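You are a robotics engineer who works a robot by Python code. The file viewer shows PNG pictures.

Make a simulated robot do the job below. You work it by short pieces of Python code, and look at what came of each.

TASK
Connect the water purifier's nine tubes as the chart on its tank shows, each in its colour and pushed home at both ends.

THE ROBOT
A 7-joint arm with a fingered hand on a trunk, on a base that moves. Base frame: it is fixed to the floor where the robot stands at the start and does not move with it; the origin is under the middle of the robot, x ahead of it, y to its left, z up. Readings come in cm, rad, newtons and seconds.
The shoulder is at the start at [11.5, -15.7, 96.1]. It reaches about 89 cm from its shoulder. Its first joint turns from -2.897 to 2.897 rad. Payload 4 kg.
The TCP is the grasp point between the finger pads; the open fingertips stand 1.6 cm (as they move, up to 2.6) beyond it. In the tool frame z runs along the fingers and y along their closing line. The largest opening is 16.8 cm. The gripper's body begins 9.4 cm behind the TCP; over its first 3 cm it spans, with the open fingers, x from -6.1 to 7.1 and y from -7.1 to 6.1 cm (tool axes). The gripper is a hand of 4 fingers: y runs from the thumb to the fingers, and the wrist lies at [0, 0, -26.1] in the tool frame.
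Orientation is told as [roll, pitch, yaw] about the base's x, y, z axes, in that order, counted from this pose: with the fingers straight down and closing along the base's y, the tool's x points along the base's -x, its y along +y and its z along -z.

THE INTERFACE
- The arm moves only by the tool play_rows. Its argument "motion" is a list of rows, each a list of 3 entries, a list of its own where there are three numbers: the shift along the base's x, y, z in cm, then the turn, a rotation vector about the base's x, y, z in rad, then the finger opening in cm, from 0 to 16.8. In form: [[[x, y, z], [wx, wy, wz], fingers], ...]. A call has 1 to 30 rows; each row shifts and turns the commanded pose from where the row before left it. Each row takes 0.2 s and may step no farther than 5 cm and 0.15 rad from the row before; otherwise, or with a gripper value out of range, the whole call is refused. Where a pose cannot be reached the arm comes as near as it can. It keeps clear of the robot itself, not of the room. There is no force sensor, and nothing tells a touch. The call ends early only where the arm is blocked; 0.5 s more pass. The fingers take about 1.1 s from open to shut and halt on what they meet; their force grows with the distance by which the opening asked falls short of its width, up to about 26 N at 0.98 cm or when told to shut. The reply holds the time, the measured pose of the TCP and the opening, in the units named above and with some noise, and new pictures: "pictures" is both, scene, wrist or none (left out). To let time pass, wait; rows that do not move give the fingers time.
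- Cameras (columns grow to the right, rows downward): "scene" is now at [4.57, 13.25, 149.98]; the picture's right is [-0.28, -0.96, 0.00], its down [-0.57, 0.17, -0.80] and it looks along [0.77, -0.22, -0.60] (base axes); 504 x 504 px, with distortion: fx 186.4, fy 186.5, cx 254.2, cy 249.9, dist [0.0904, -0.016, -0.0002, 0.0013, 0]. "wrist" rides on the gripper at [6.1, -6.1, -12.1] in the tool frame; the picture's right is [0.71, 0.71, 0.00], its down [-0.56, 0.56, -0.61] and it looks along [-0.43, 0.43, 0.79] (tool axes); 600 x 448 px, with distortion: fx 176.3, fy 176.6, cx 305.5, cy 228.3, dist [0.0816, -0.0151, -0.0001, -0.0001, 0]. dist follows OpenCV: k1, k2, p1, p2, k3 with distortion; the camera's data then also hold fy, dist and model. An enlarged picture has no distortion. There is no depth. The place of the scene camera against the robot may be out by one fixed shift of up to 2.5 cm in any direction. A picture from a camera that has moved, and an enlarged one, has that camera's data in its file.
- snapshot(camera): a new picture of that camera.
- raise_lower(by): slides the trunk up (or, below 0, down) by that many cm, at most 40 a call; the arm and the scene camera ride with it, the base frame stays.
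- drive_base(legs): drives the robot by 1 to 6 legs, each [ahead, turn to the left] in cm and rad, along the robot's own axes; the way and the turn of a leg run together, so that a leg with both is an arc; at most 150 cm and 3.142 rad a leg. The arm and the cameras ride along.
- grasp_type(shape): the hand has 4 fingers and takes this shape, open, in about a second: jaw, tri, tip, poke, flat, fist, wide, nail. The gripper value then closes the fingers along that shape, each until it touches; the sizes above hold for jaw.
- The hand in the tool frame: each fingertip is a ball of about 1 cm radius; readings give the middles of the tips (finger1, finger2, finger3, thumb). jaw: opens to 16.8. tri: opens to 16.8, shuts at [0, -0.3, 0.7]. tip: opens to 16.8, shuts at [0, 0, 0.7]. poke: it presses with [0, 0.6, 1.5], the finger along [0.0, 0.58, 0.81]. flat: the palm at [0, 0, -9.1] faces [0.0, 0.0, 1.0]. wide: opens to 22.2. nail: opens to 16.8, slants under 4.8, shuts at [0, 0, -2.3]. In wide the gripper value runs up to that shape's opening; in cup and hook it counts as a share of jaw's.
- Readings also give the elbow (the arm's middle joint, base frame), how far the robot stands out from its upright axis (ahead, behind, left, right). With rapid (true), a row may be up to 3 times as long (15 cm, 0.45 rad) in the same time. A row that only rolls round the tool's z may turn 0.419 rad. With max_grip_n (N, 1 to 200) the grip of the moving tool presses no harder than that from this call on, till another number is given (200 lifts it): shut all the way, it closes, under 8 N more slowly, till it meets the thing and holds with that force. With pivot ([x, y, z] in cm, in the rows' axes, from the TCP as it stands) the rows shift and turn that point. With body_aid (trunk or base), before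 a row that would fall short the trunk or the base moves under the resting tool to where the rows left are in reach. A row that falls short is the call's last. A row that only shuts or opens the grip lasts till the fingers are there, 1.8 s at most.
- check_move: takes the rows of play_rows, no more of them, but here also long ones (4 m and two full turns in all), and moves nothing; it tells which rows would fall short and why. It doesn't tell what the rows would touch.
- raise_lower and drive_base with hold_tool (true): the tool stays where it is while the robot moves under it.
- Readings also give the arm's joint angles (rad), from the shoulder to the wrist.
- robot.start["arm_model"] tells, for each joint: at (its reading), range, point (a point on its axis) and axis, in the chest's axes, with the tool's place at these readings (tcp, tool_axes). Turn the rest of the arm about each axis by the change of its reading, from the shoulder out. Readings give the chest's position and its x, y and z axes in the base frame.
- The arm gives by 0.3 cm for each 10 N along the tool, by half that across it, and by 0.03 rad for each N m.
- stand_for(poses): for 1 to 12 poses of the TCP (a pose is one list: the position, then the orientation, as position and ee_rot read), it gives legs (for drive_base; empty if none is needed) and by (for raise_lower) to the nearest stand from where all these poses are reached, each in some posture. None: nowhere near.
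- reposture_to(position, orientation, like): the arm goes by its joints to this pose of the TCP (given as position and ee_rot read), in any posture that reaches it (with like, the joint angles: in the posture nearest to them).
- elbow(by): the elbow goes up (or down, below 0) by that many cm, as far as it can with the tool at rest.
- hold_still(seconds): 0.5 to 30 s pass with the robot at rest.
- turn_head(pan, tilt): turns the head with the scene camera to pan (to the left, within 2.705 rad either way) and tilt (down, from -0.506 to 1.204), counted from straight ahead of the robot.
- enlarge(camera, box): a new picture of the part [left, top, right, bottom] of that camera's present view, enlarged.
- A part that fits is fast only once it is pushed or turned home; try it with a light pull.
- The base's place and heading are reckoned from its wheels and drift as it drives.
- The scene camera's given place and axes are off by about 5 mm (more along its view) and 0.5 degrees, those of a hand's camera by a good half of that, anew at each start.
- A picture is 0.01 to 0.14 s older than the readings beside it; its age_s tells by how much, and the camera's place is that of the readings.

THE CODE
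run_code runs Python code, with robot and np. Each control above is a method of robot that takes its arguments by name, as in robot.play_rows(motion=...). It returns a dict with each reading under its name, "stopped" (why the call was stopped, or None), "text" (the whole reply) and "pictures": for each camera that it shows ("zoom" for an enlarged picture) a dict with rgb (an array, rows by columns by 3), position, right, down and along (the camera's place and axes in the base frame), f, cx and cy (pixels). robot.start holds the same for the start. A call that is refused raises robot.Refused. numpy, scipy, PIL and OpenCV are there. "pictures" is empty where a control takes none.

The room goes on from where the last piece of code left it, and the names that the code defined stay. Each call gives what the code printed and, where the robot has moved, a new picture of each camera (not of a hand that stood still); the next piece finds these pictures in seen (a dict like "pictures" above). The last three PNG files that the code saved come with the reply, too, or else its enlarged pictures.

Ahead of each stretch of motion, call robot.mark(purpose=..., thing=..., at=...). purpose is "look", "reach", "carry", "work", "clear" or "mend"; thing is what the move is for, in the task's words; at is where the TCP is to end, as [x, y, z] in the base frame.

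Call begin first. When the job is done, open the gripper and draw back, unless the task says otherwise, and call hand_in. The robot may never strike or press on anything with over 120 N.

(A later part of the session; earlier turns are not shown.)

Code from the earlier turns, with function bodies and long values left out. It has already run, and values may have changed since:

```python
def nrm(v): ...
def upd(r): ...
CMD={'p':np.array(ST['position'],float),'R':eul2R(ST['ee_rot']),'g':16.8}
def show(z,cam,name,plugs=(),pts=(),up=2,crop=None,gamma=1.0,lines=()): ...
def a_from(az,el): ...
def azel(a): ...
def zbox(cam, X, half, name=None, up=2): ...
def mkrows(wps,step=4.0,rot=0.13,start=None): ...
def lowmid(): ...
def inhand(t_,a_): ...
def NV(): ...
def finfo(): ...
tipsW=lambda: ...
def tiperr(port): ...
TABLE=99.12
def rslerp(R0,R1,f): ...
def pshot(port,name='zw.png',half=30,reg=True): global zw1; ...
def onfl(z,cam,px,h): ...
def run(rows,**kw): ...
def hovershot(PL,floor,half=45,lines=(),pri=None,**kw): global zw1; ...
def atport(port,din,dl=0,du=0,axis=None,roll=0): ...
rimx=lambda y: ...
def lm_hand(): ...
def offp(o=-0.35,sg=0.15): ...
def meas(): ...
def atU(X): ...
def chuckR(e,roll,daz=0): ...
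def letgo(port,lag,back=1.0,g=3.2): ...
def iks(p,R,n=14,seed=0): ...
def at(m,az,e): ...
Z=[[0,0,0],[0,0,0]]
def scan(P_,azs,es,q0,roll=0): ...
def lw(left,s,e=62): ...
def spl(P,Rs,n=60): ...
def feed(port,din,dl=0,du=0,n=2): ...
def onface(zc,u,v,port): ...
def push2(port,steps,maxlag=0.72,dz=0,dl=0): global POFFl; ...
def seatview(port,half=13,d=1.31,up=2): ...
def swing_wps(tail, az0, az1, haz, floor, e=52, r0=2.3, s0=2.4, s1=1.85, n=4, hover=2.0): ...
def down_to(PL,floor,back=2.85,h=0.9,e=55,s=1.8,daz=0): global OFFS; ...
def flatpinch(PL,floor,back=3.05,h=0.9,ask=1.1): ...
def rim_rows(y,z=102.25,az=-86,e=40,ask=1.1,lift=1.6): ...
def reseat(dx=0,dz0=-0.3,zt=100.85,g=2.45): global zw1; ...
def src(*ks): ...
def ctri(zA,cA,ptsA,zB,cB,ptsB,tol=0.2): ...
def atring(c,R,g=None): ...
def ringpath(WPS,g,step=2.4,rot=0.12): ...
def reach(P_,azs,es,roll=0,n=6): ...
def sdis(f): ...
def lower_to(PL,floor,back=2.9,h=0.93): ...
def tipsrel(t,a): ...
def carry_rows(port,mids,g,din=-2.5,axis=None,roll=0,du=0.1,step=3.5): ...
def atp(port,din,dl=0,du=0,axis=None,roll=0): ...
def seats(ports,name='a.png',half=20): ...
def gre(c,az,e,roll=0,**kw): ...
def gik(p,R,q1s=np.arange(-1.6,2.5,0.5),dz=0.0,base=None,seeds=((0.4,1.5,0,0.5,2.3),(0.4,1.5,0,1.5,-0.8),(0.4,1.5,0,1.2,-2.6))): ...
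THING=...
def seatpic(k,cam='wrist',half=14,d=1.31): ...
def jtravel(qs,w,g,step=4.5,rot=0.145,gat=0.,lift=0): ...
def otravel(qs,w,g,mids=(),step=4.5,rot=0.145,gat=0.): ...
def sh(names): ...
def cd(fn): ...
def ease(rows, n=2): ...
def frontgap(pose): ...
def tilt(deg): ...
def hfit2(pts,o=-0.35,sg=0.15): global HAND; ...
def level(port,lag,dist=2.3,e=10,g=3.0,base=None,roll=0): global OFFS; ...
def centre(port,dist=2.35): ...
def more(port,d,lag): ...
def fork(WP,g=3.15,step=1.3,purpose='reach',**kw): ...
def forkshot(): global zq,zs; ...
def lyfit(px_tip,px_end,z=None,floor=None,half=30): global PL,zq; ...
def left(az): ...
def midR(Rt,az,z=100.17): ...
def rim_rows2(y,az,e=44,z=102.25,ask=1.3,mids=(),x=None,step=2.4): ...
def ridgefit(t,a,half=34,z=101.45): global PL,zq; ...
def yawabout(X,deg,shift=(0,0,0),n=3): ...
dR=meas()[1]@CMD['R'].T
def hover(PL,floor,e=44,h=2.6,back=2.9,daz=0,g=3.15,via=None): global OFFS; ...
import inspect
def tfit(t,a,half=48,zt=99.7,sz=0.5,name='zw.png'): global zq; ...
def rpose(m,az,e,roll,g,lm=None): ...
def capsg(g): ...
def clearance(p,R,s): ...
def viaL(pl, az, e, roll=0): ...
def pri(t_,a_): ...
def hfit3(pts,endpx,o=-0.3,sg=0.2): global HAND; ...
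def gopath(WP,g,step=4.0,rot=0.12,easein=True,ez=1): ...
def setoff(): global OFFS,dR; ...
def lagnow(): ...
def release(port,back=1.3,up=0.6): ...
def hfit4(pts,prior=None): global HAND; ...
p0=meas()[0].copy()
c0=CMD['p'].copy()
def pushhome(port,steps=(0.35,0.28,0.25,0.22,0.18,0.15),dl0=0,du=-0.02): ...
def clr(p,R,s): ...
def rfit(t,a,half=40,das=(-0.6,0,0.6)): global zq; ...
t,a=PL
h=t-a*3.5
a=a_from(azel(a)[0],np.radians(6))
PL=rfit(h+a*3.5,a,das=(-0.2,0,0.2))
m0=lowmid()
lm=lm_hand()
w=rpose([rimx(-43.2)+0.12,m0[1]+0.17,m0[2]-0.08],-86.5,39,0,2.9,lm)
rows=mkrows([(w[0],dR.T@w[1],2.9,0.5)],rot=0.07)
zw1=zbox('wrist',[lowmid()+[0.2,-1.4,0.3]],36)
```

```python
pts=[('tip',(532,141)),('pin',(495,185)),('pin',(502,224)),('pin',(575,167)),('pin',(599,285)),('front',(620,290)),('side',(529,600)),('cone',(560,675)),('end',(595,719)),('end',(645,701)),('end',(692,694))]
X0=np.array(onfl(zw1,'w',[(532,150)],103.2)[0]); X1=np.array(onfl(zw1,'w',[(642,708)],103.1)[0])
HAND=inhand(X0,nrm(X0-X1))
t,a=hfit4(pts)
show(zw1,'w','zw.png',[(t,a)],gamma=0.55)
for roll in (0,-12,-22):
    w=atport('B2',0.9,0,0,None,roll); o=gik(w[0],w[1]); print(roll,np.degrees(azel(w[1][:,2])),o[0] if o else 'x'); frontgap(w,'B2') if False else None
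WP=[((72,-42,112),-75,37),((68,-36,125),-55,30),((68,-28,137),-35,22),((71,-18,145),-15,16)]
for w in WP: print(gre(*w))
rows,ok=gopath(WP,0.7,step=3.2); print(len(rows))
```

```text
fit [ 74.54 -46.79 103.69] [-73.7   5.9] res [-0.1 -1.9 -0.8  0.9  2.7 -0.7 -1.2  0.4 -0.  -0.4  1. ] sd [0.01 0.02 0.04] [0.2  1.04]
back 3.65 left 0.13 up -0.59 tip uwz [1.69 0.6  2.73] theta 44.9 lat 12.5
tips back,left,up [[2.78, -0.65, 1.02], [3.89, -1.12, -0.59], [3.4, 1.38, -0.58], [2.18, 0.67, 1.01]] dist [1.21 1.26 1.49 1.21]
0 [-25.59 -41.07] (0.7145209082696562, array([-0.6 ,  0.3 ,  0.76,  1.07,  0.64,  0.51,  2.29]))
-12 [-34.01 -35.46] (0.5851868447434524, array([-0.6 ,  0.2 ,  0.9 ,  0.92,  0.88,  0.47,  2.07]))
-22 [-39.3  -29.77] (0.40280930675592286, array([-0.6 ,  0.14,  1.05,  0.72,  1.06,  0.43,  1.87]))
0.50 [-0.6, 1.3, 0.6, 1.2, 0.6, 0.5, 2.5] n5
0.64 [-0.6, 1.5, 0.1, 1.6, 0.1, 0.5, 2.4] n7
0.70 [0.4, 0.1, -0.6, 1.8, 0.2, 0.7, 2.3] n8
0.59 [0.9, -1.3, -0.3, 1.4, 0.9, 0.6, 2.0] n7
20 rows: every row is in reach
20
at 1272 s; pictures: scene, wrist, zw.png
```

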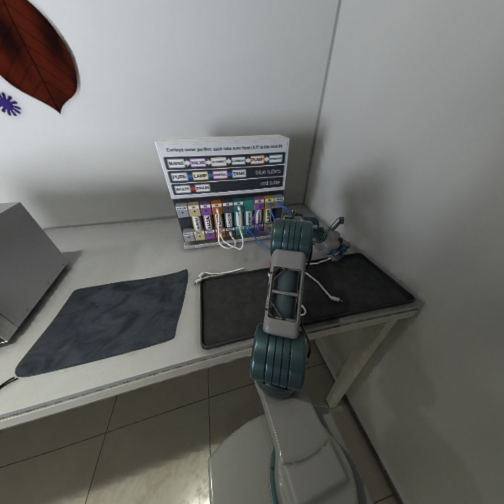

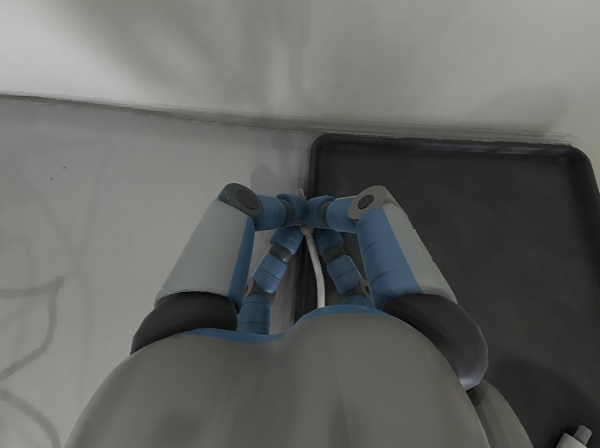

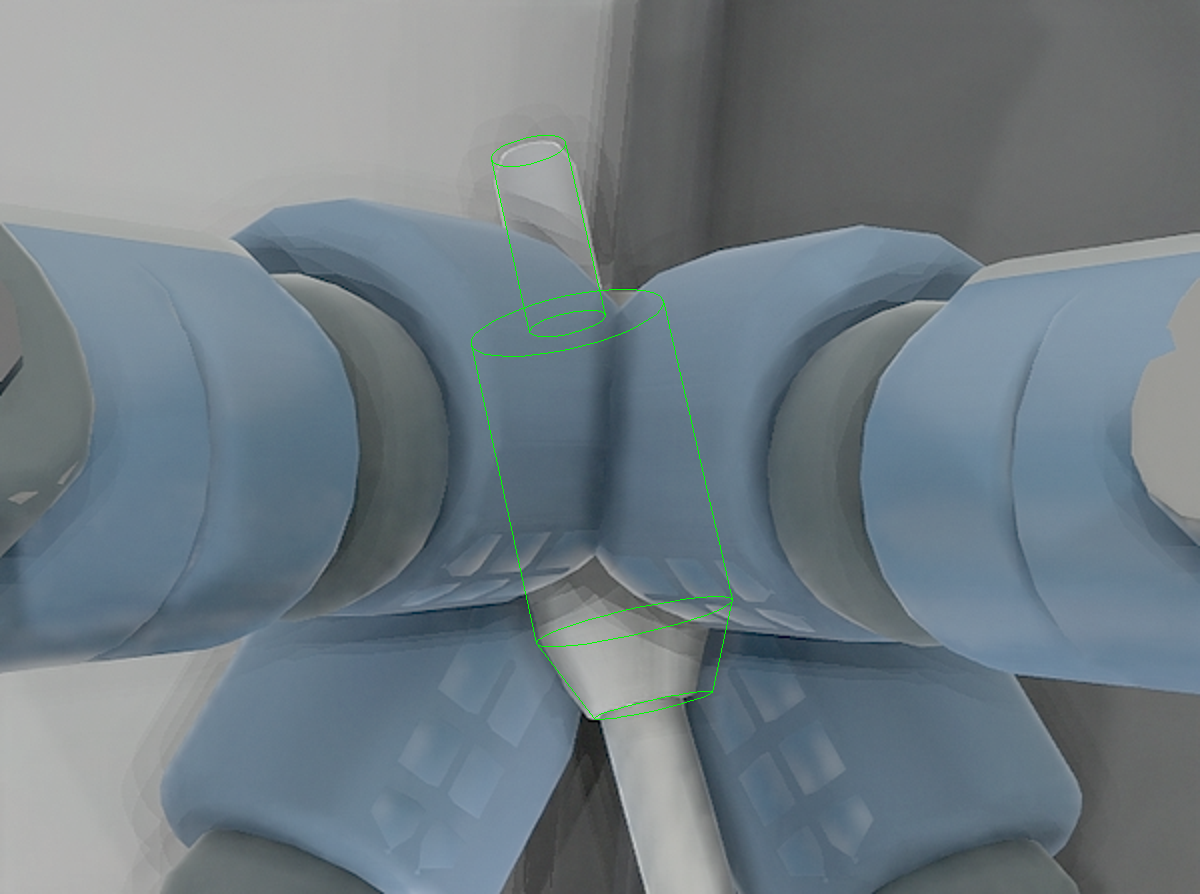

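```python
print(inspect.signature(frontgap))
w=atport('B2',1.1,0,0,None,0)
try: frontgap(w,'B2')
except Exception as ex: frontgap('B2',w)
WP=[((72,-42,112),-75,37),((69,-37,125),-55,30),((69,-32,137),-32,22),((71,-28,145),-12,15)]
rows,ok=gopath(WP,0.7,step=3.0,ez=2)
if ok:
    robot.mark(purpose='carry',thing=THING,at=list(WP[-1][0]))
    run(rows,max_grip_n=14); finfo()
    zs=robot.enlarge(camera='scene',box=[270,150,430,310])['pictures']['zoom']
    show(zs,'s','a.png',gamma=0.6)
```

```text
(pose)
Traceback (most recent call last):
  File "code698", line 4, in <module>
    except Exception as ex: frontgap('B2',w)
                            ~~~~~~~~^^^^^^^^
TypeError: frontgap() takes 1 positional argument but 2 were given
at 1272 s; pictures: none, as the robot has not moved
```

```python
port='B2'
frontgap(atport('B2',1.1,0,0,None,0)); frontgap(atport('B2',1.1,0,0,None,12))
WP=[((72,-42,112),-75,37),((69,-37,125),-55,30),((69,-32,137),-32,22),((71,-28,145),-12,15)]
rows,ok=gopath(WP,0.7,step=3.0,ez=2)
if ok:
    robot.mark(purpose='carry',thing=THING,at=list(WP[-1][0]))
    run(rows,max_grip_n=14); finfo()
    zs=robot.enlarge(camera='scene',box=[270,150,430,310])['pictures']['zoom']
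    show(zs,'s','a.png',gamma=0.6)
```

```text
[(-0.0, 107.0), (0.11, 108.2), (0.13, 111.8), (0.27, 108.2), (0.33, 111.8)] cam gap 4.5 121.1
[(-0.0, 107.2), (0.11, 108.6), (0.13, 112.8), (0.27, 108.6), (0.33, 112.8)] cam gap 4.5 121.5
20 rows: every row is in reach
t 1276.7 stop None cmd [ 71. -28. 145.] read-cmd [-0.53  0.24  0.38] g 1.58 q [ 0.75  0.34 -0.26  1.32 -1.05  0.56  2.83]
   err [-0.46  0.28  0.39] [ 0.01 -0.   -0.  ]
g 1.58 tips(u,w,z): cam side [ 0.62 -0.6   0.26] [0.71 0.77 0.47] far side [-1.15 -1.2   0.6 ] [-1.15  1.24  0.66] z world [145.91 144.11 144.12 145.96]
at 1277 s; pictures: scene, wrist, a.png
```

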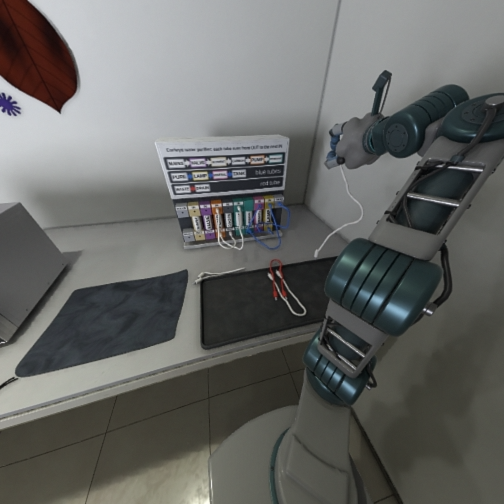

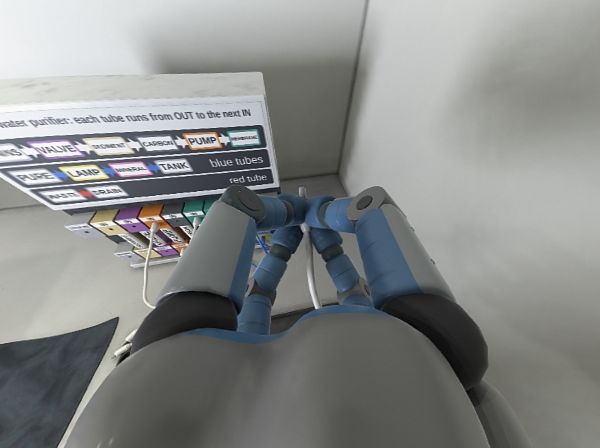

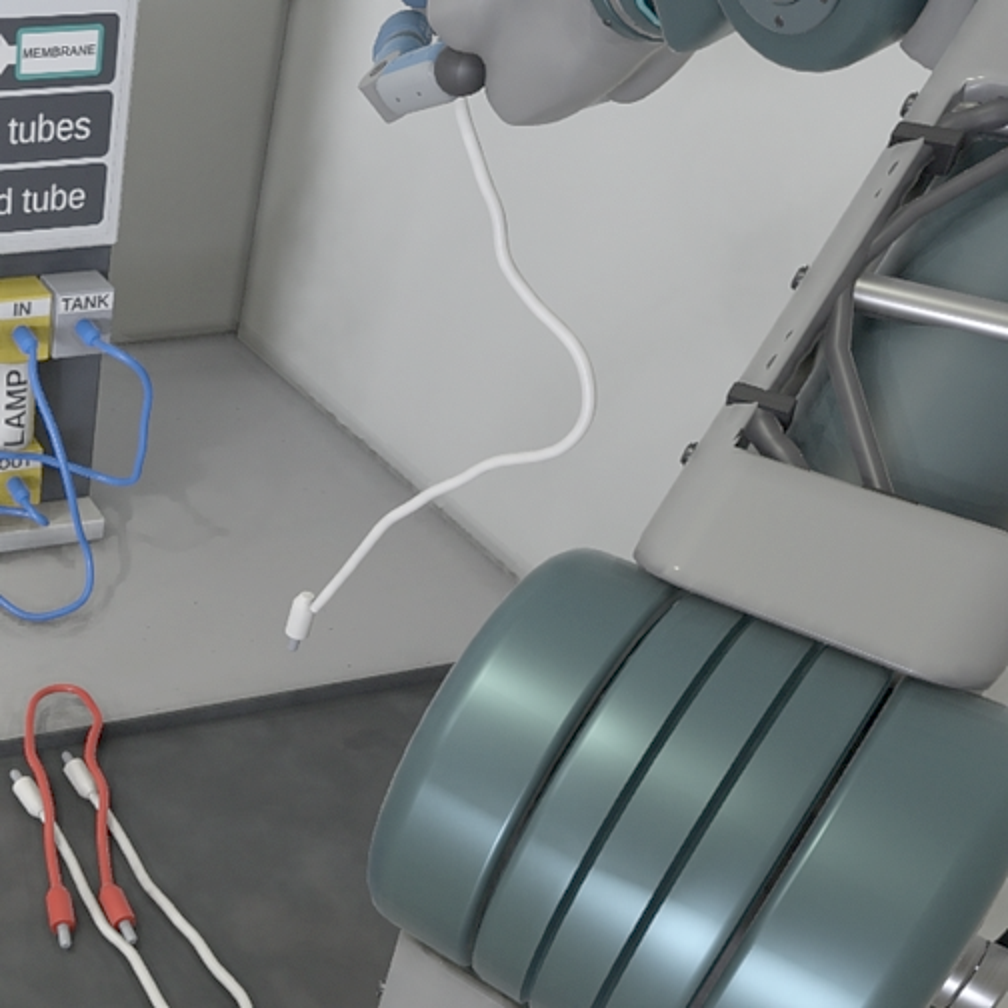

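```python
for az_ in (-15,0,10,20): print(az_,gre((88,40,139),az_,10),gre((88,39,132),az_,12))
WP=[((73,-10,145),-6,15),((77,13,144.5),2,14),((84,32,142),10,11),((88,40,137.5),12,10),((88,39,132.5),12,12)]
rows,ok=gopath(WP,0.7,step=3.2,ez=2)
print(ok,len(rows))
if ok:
    robot.mark(purpose='carry',thing=THING,at=list(WP[-1][0]))
    run(rows,max_grip_n=14); finfo()
    zs=robot.enlarge(camera='scene',box=[90,140,270,320])['pictures']['zoom']
    show(zs,'s','a.png',gamma=0.6)
```

```text
-15 x x
0 x 0.70 [-1.1, 0.4, 0.5, 1.0, 0.7, 0.3, 2.3] n2
10 0.77 [-1.1, 0.5, 0.5, 0.8, 0.5, 0.4, 2.2] n2 0.64 [-1.1, 0.5, 0.4, 1.2, 0.4, 0.2, 2.4] n4
20 0.81 [-0.1, -0.8, 0.5, 0.8, 0.6, 0.4, 2.2] n3 0.64 [-1.1, 0.7, 0.3, 1.3, 0.1, 0.2, 2.4] n6
29 rows: every row is in reach
True 29
t 1285.7 stop None cmd [ 88.   39.  132.5] read-cmd [-0.7   0.21  0.52] g 1.52 q [-1.17  0.64  0.35  1.19  0.33  0.24  2.36]
   err [-0.49  0.34  0.51] [ 0.01  0.   -0.  ]
g 1.52 tips(u,w,z): cam side [ 0.62 -0.6   0.26] [0.71 0.77 0.47] far side [-1.15 -1.2   0.6 ] [-1.15  1.24  0.66] z world [133.54 131.74 131.75 133.61]
at 1286 s; pictures: scene, wrist, a.png
```

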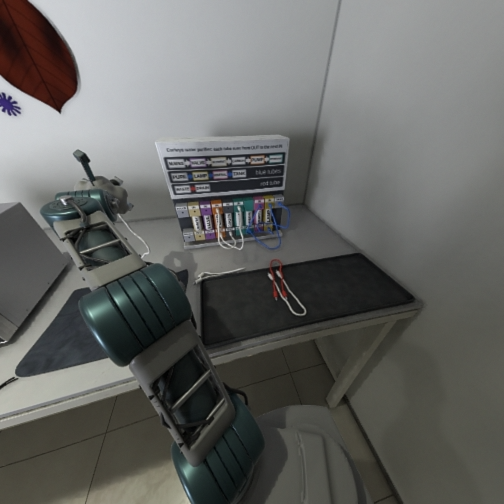

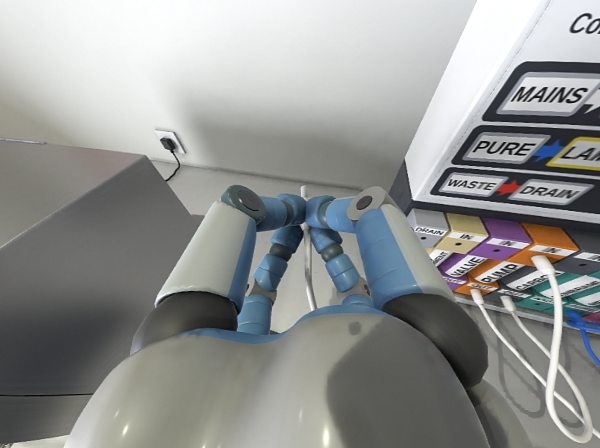

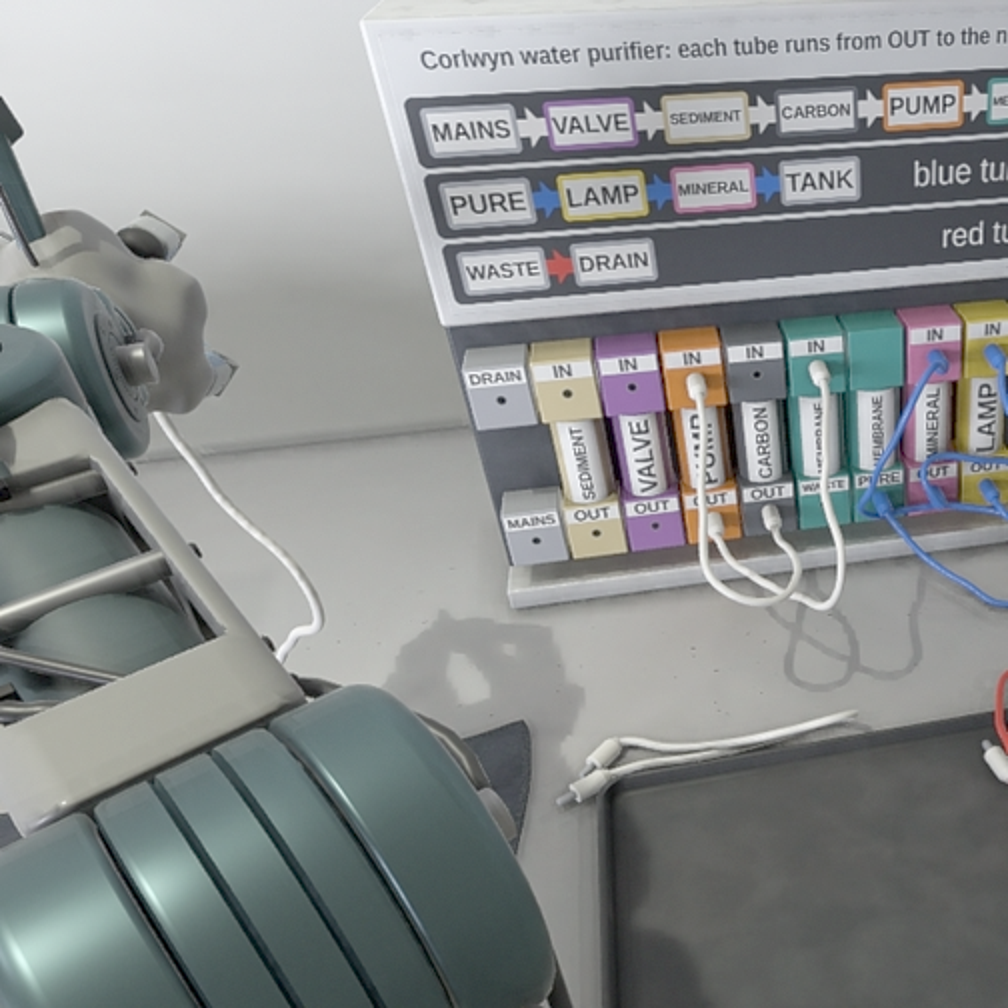

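```python
port='B2'; ROLL=4
OFFS=np.array([-0.5,0.35,0.5])
def carry(port,mids,g,roll,din=-4,step=2.6,half=36):
    rows,ok,w=carry_rows(port,mids,g,din=din,axis=tilt(1.5),roll=roll,step=step)
    d,r_,g_=rows[0]
    rows=[[(np.array(d)*f).tolist(),(np.array(r_)*f).tolist(),g] for f in (0.35,0.65)]+rows[1:]
    rows=ease(rows,2)
    print(ok,len(rows),w[0])
    if ok:
        robot.mark(purpose='carry',thing=THING,at=w[0].tolist())
        run(rows,max_grip_n=14); finfo()
        pshot(port,half=half)
carry(port,[((88,31,127),5,18),((88.5,23,119),-6,28),((90.5,17,111),-17,37)],0.7,ROLL)
```

```text
15 rows: every row is in reach
True 19 [ 93.21  11.77 106.38]
t 1292.6 stop None cmd [ 93.21  11.77 106.38] read-cmd [-0.52  0.12  0.59] g 1.52 q [-0.94  0.76  0.6   1.32  0.47  0.42  2.4 ]
   err [-0.44  0.05  0.65] [ 0.01 -0.   -0.01]
g 1.52 tips(u,w,z): cam side [ 0.62 -0.6   0.26] [0.71 0.77 0.47] far side [-1.1  -1.13  0.63] [-1.24  1.21  0.64] z world [107.39 105.94 105.54 107.16]
reg ['B2', 'B1', 'B0'] [-0.03 -0.   -0.07] sd [0.03 0.01 0.04] rms 0.31
tip-port [-3.96 -0.32  0.19]
at 1293 s; pictures: scene, wrist, zw.png
```

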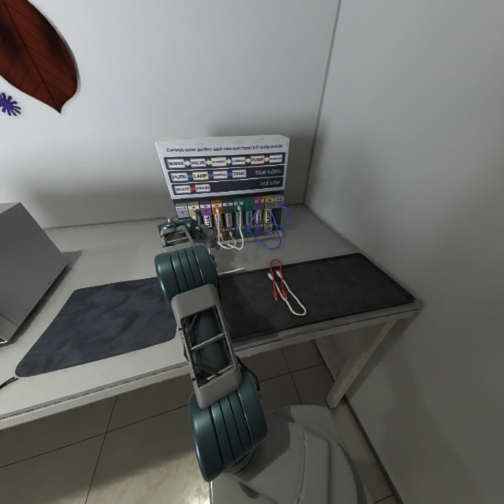

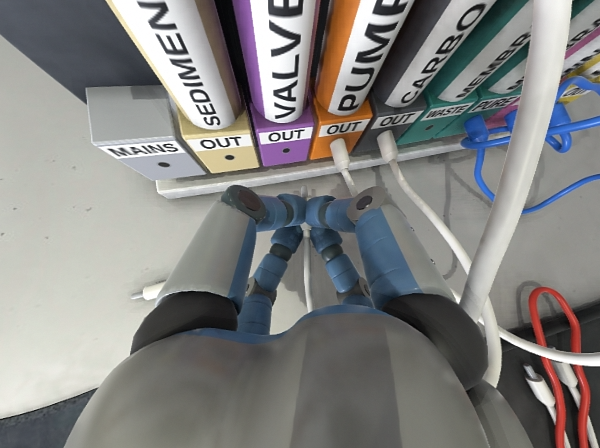

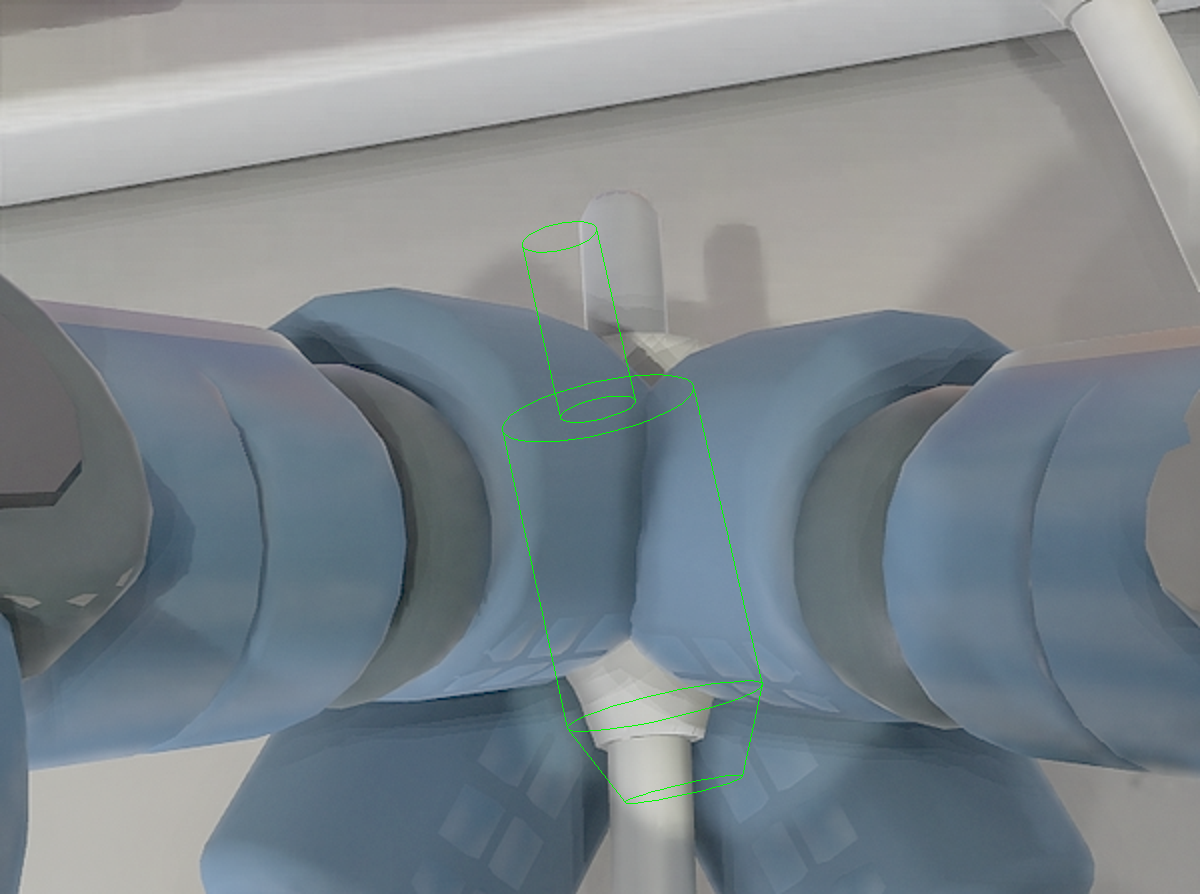

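```python
pts=[('tip',(617,190)),('pin',(580,228)),('pin',(585,320)),('pin',(658,220)),('pin',(668,328)),('front',(645,333)),('front',(690,341)),('end',(650,736)),('end',(604,745)),('end',(700,739))]
X0=np.array(onfl(zw1,'w',[(618,200)],106.2)[0]); X1=np.array(onfl(zw1,'w',[(651,745)],106.2)[0])
HAND=inhand(X0,nrm(X0-X1))
base=offp(-0.5,0.25)
t,a=hfit4(pts,prior=lambda t_,a_:[base(t_,a_)[0]])
show(zw1,'w','a.png',[(t,a)],gamma=0.6)
print(tiperr(port))
setoff()
ROLL=-14
w=atp(port,-0.6,0,0.03,tilt(1),ROLL); print(np.degrees(azel(w[1][:,2]))); frontgap(atport(port,1.31,0,0,None,ROLL))
robot.mark(purpose='work',thing=THING,at=w[0].tolist())
rows=ease(mkrows([(w[0],w[1],0.7,1.0)],rot=0.08),1)
run(rows,max_grip_n=14)
pshot(port,half=28)
```

```text
fit [ 96.18  10.95 106.16] [-12.1  -1.4] res [-0.2 -1.7 -1.4  2.3  0.5 -1.3  0.8 -0.5  0.5  0.7 -0.3] sd [0.02 0.01 0.05] [0.36 0.89]
back 3.84 left 0.02 up -0.58 tip uwz [1.77 0.18 3.17] theta 40.7 lat 3.6
tips back,left,up [[3.0, -0.47, 1.09], [3.88, -1.13, -0.39], [3.81, 1.18, -0.78], [2.69, 0.87, 0.86]] dist [1.18 1.2  1.41 1.22]
[-3.69 -0.84  0.01]
[-19.19 -36.48]
[(0.3, 106.9), (0.61, 107.3), (0.65, 108.0), (0.81, 108.0), (1.0, 108.9)] cam gap 5.8 120.6
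t 1294.3 stop None cmd [ 96.21  12.01 106.22] read-cmd [-0.62  0.12  0.6 ] g 1.52 q [-0.9   0.72  0.65  1.3   0.44  0.3   2.18]
   err [-0.72  0.14  0.61] [ 0.01  0.   -0.01]
reg ['B2', 'B1', 'B0'] [ 0.19 -0.02 -0.01] sd [0.02 0.01 0.03] rms 0.69
tip-port [-0.66  0.08  0.03]
at 1294 s; pictures: scene, wrist, a.png, zw.png
```

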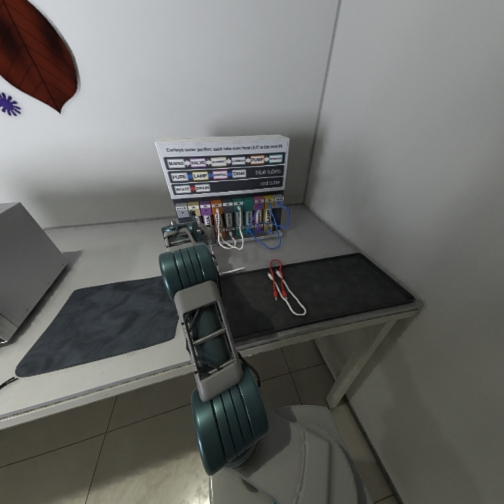

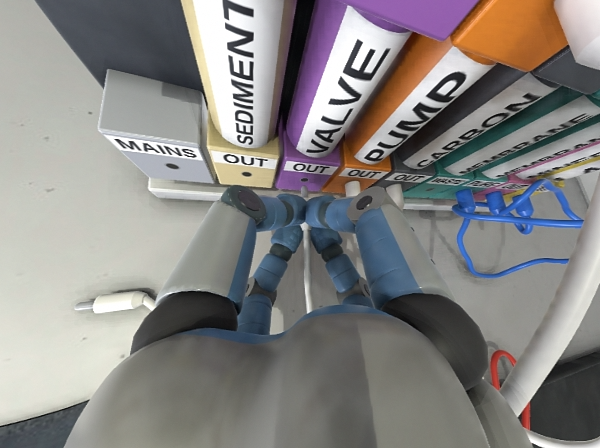

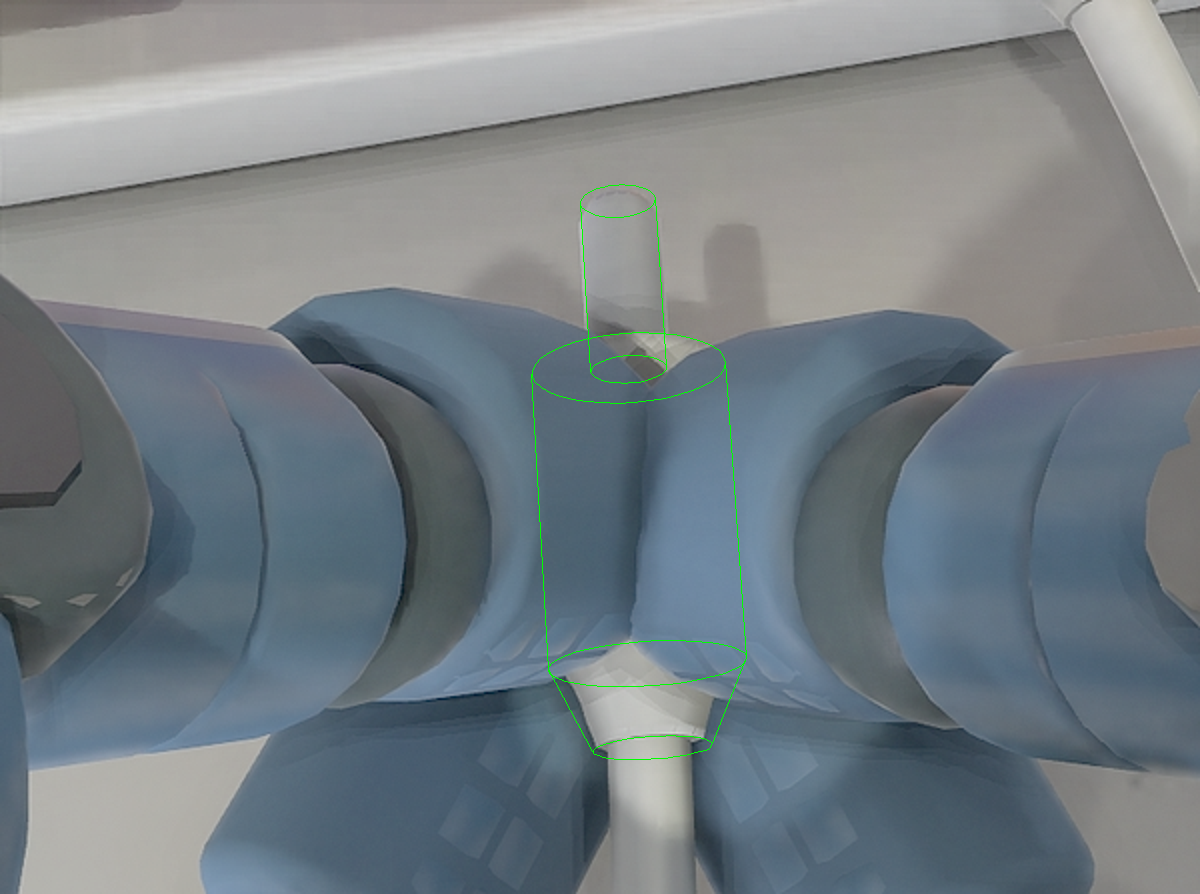

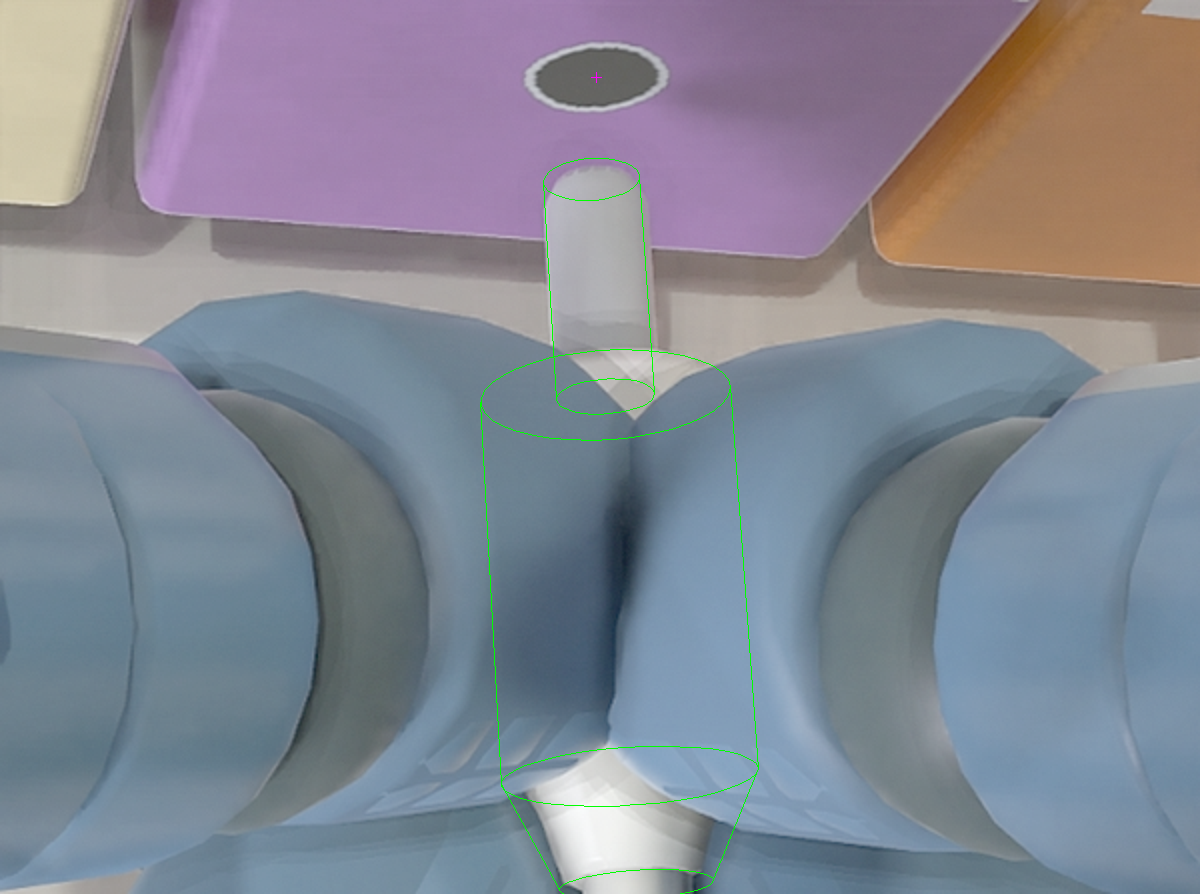

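```python
def insert(port,e0):
    global p0,c0
    p0=meas()[0].copy(); c0=CMD['p'].copy()
    robot.mark(purpose='work',thing=THING,at=(CMD['p']+NV()*(1.31-e0[0])).tolist())
    e_=feed(port,-0.1-e0[0],-e0[1],-e0[2]-0.01)
    e_=feed(port,0.4,-np.clip(e_[1]*0.5,-0.05,0.05),-np.clip(e_[2]*0.5,-0.05,0.05)-0.01)
    if lagnow()<0.25:
        e_=feed(port,0.42,0,-0.03)
        if lagnow()<0.3 and e_[0]>0.5: return True
    pshot(port,half=28,reg=False); return False
if insert(port,tiperr(port)): pushhome(port,du=-0.035)
```

```text
tip [-0.07  0.04 -0.03] lag [-0.5   0.15  0.57] g 1.52
   cmd 0.56 adv 0.59
tip [ 0.32 -0.02 -0.01] lag [-0.51  0.11  0.59] g 1.53
   cmd 0.96 adv 0.99
tip [ 0.6  -0.01 -0.05] lag [-0.65  0.14  0.58] g 1.57
   cmd 1.38 adv 1.27
tip [ 0.78  0.05 -0.05] lag [-0.82  0.2   0.61] g 1.56
   cmd 1.73 adv 1.44
tip [0.87 0.03 0.01] lag [-1.    0.19  0.71] g 1.56
   cmd 2.01 adv 1.54
tip [ 1.24  0.02 -0.  ] lag [-0.89  0.17  0.74] g 1.56
   cmd 2.26 adv 1.91
tip [ 1.36  0.01 -0.06] lag [-0.98  0.18  0.71] g 1.56
   cmd 2.48 adv 2.03
tip-port [ 1.36  0.01 -0.06]
g 1.56 tips(u,w,z): cam side [ 0.62 -0.6   0.26] [0.69 0.64 0.28] far side [-1.1  -1.13  0.63] [-1.14  1.11  0.59] z world [107.2  105.85 105.19 106.88]
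at 1299 s; pictures: scene, wrist, zw.png
```

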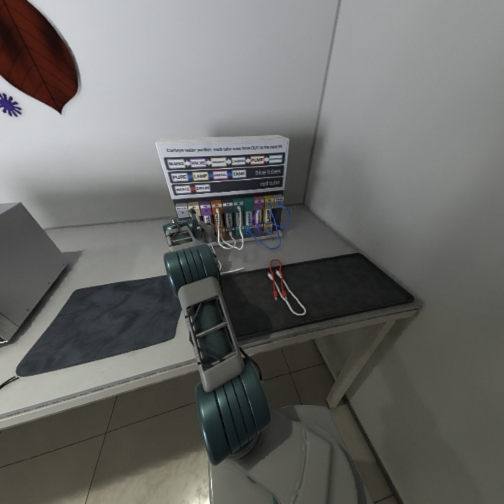

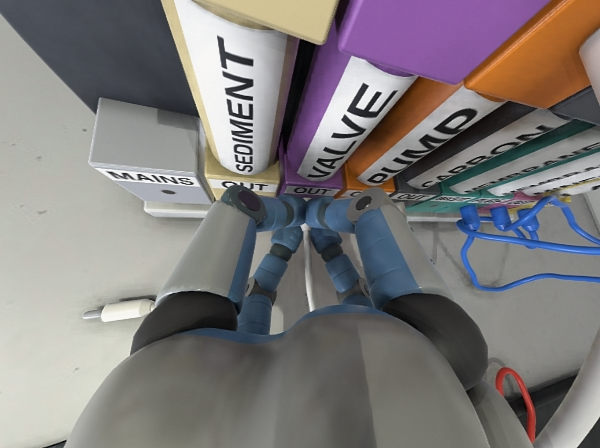

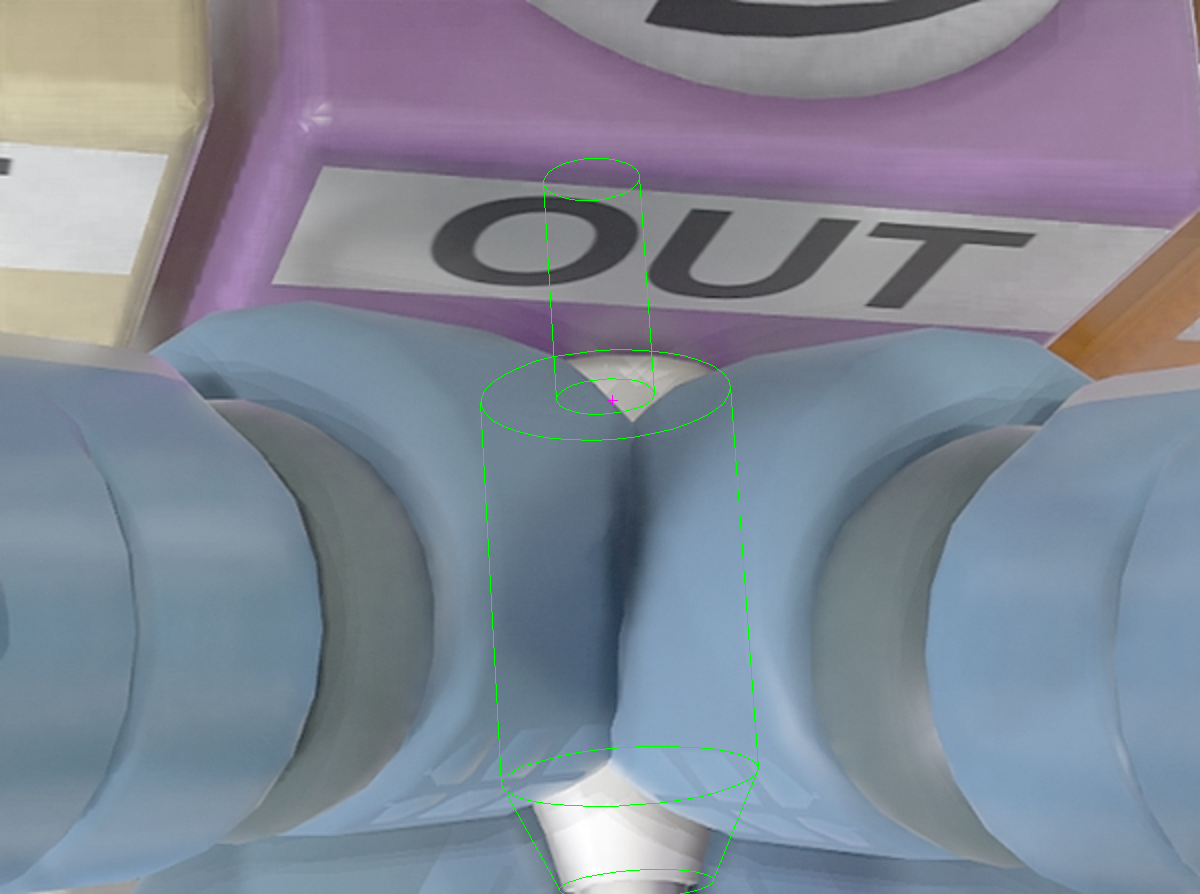

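```python
e_=feed(port,0.2,0,-0.02,n=1)
release(port)
zq=robot.enlarge(camera='wrist',box=[60,265,180,355])['pictures']['zoom']
show(zq,'w','a.png',gamma=0.8)
```

```text
tip [ 1.38  0.02 -0.05] lag [-1.16  0.19  0.75] g 1.57
   cmd 2.68 adv 2.05
reg ['B0'] [ 0.01 -0.03 -0.  ] sd [0.05 0.04 0.09] rms 0.15
B2 depth 1.34 gap -0.03
at 1302 s; pictures: scene, wrist, zw.png, a.png
```

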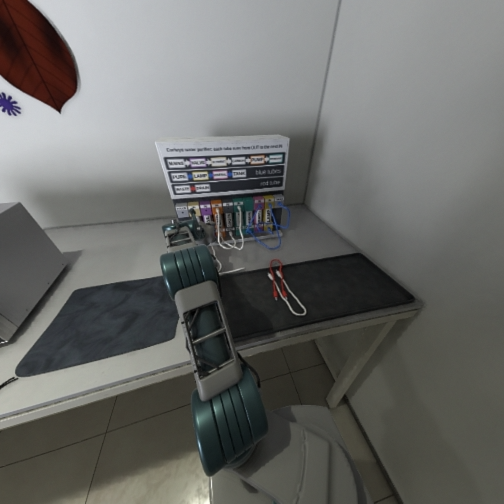

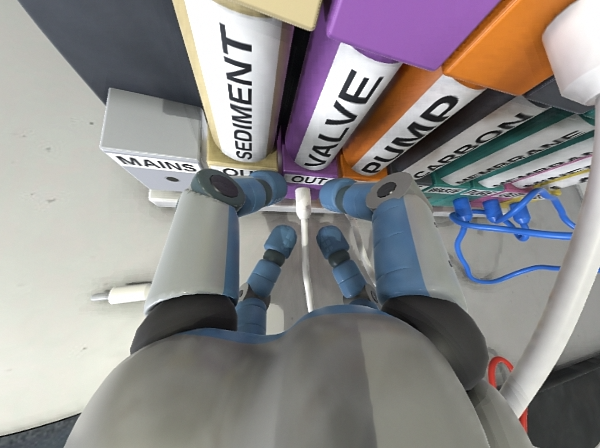

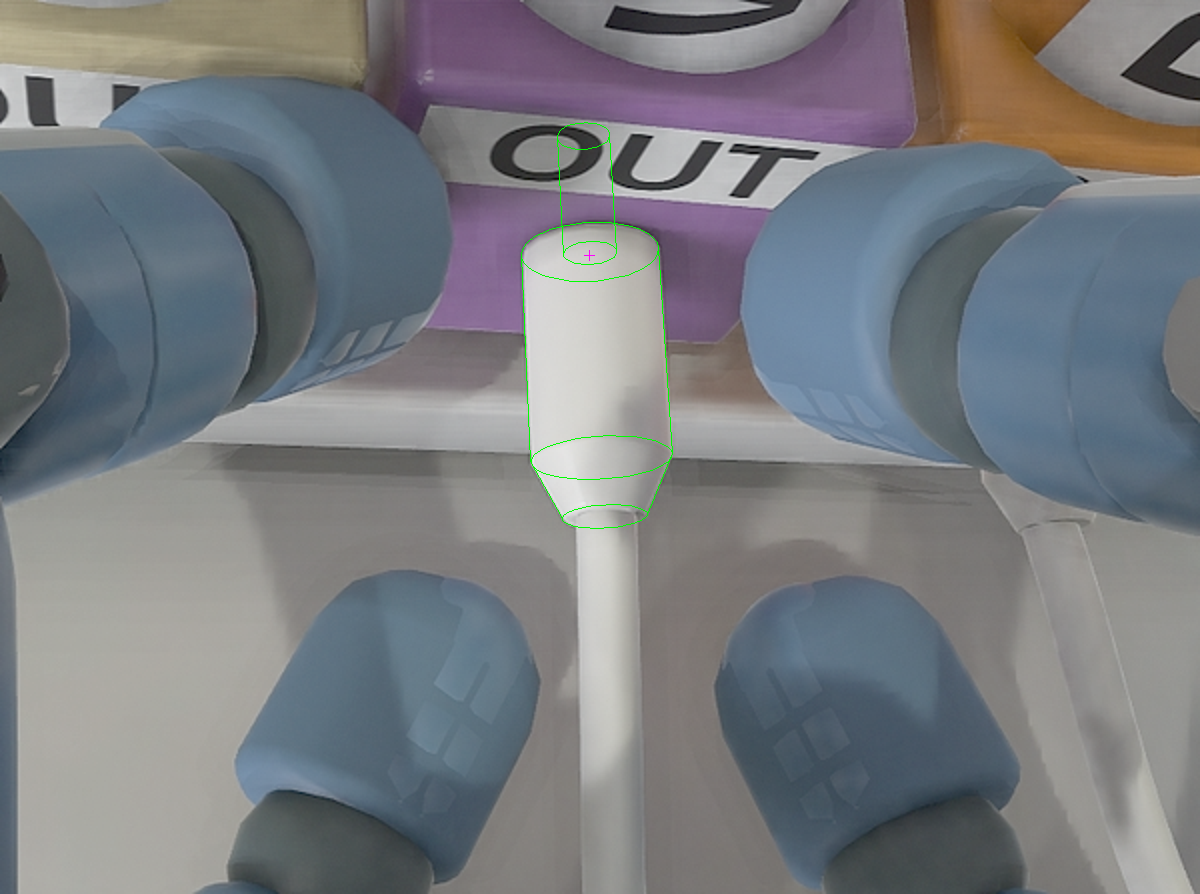

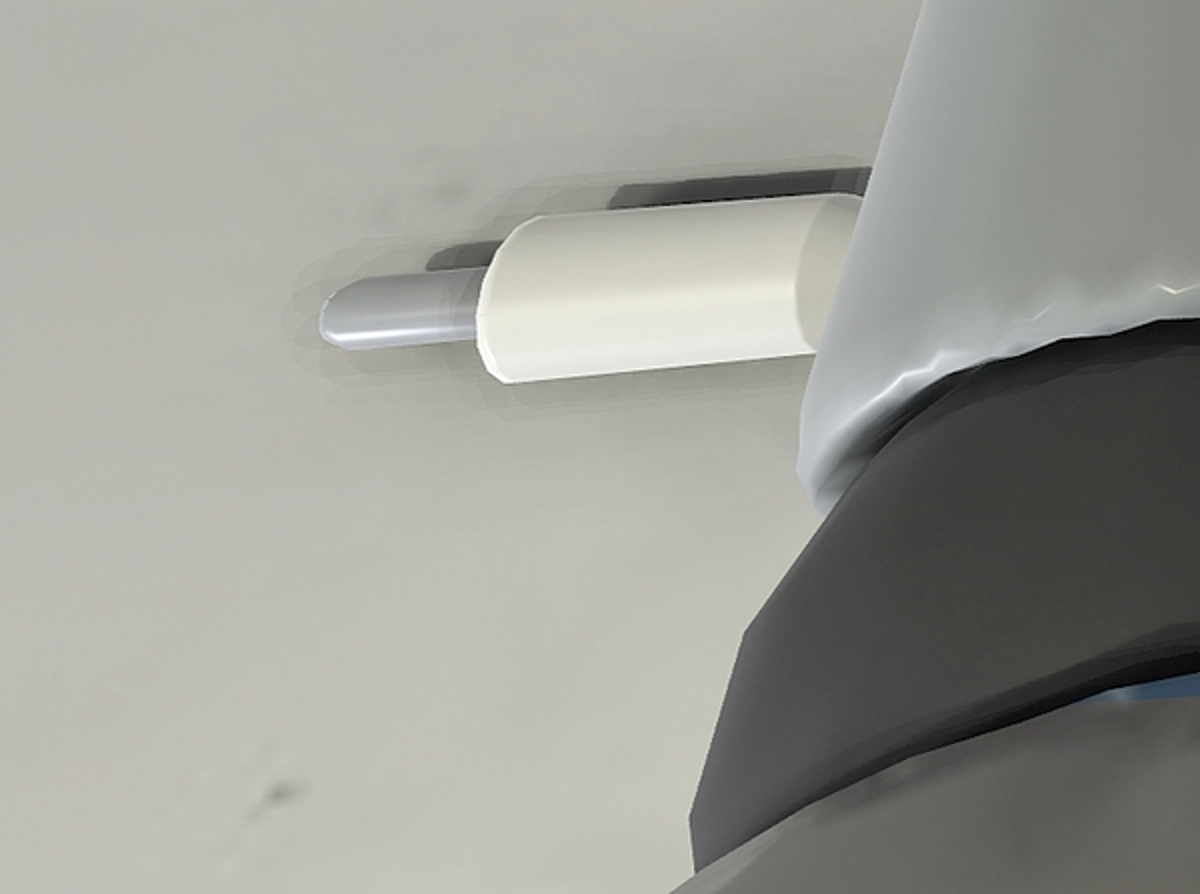

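```python
PL=lyfit((330,315),(900,265),z=zq,floor=TABLE,half=45)
t,a=PL; az=np.degrees(azel(a)[0]); print(az)
c=t-a*2.9+[0,0,1.3]
for az_ in (60,66,72,78,84): print(az_,[gre(c,az_,e_)[:5] for e_ in (40,46,54,62)])
```

```text
fit tip [92.42 28.62 99.74] az,el [88.  -2.3] n [64] med 0.42 sd [0.01 0.03 0.05] [0.16 0.49] {}
score 54.0
tips back,left,up [[18.52, -6.32, 8.43], [19.06, -3.75, 5.53], [15.43, -4.16, 4.6], [14.19, -7.1, 7.53]] dist [10.54  6.68  6.2  10.35]
88.01399340316968
60 ['0.79 ', '0.80 ', '0.74 ', 'x']
66 ['0.63 ', '0.57 ', '0.44 ', 'x']
72 ['0.33 ', 'x', 'x', 'x']
78 ['x', 'x', 'x', 'x']
84 ['x', 'x', 'x', 'x']
at 1302 s; pictures: zw.png
```

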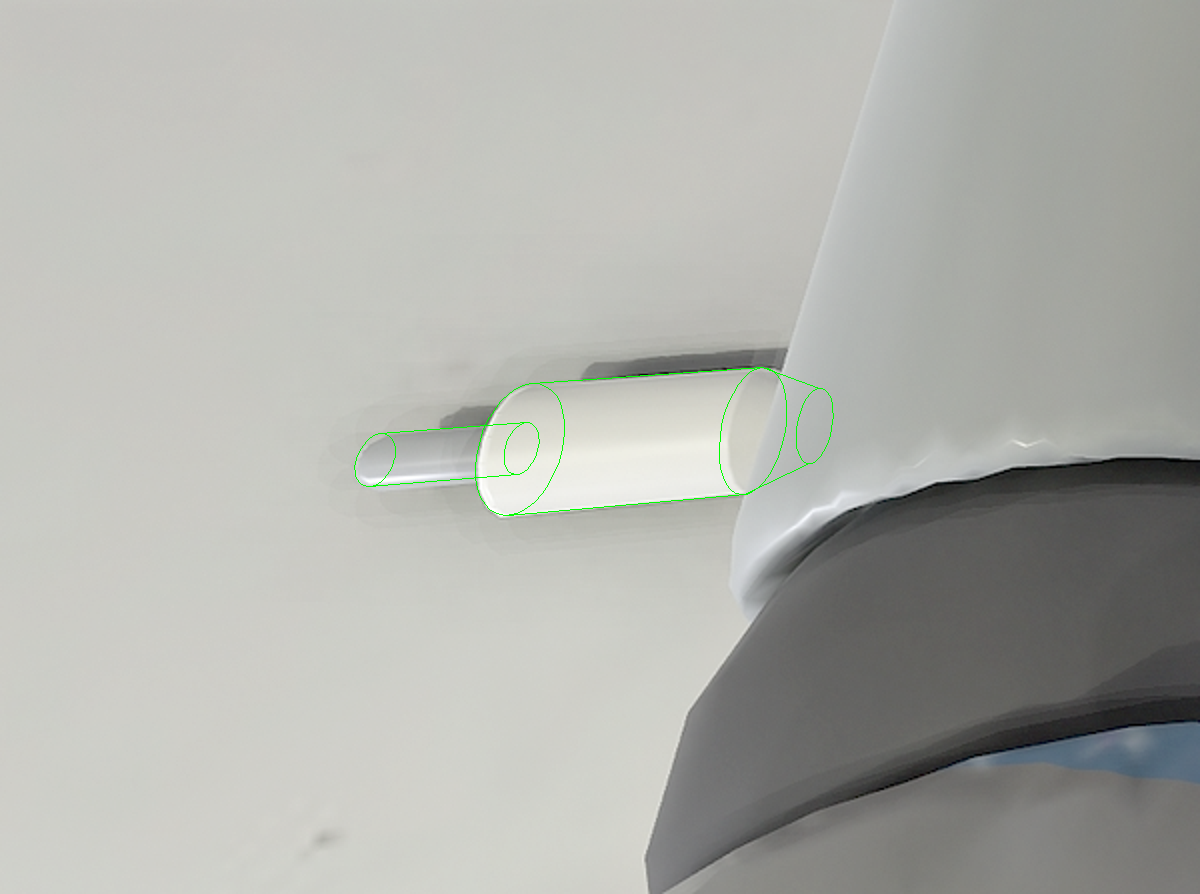

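```python
t,a=PL; hinge=t-a*4.11; print(hinge)
OFFS=np.array([-0.55,0.3,0.55])
m=np.array([hinge[0]+0.1,hinge[1]+0.9,TABLE+3.0])
w=rpose(m,55,45,0,4.0,np.array([-1.5,1.5,0.7]))
WP=[(CMD['p']+[-0.8,0.7,2.8],CMD['R']),((93.2,17,110),rslerp(CMD['R'],w[1],0.4)),(w[0]+[0,-1.5,2.8],rslerp(CMD['R'],w[1],0.88)),(w[0],w[1])]
rows,ok=gopath(WP,3.4,step=2.6,easein=False)
for r_ in rows[len(rows)//2:]: r_[2]=4.0
if ok:
    robot.mark(purpose='reach',thing=THING,at=w[0].tolist())
    run(rows,max_grip_n=8)
    PL=hovershot(PL,TABLE,half=50); tipsrel(*PL)
```

```text
[92.27 24.51 99.91]
13 rows: every row is in reach
t 1305.6 stop None cmd [ 93.5   25.94 103.56] read-cmd [-0.71  0.3   0.68] g 3.92 q [-0.47  0.53  0.79  1.07 -0.81  0.61  2.07]
   err [-0.65  0.34  0.54] [ 0.    0.01 -0.01]
fit tip [92.51 28.58 99.8 ] az,el [88.5 -1.9] n [78] med 0.27 sd [0.01 0.01 0.05] [0.21 0.91] {}
score 67.8
back,left,up [3.15 0.17 2.21]
tips back,left,up [[2.01, -3.2, 5.16], [4.31, -1.55, 2.1], [1.99, 1.89, 2.32], [-0.29, 0.21, 5.31]] dist [6.07 2.61 2.99 5.31]
at 1306 s; pictures: scene, wrist, zw.png
```

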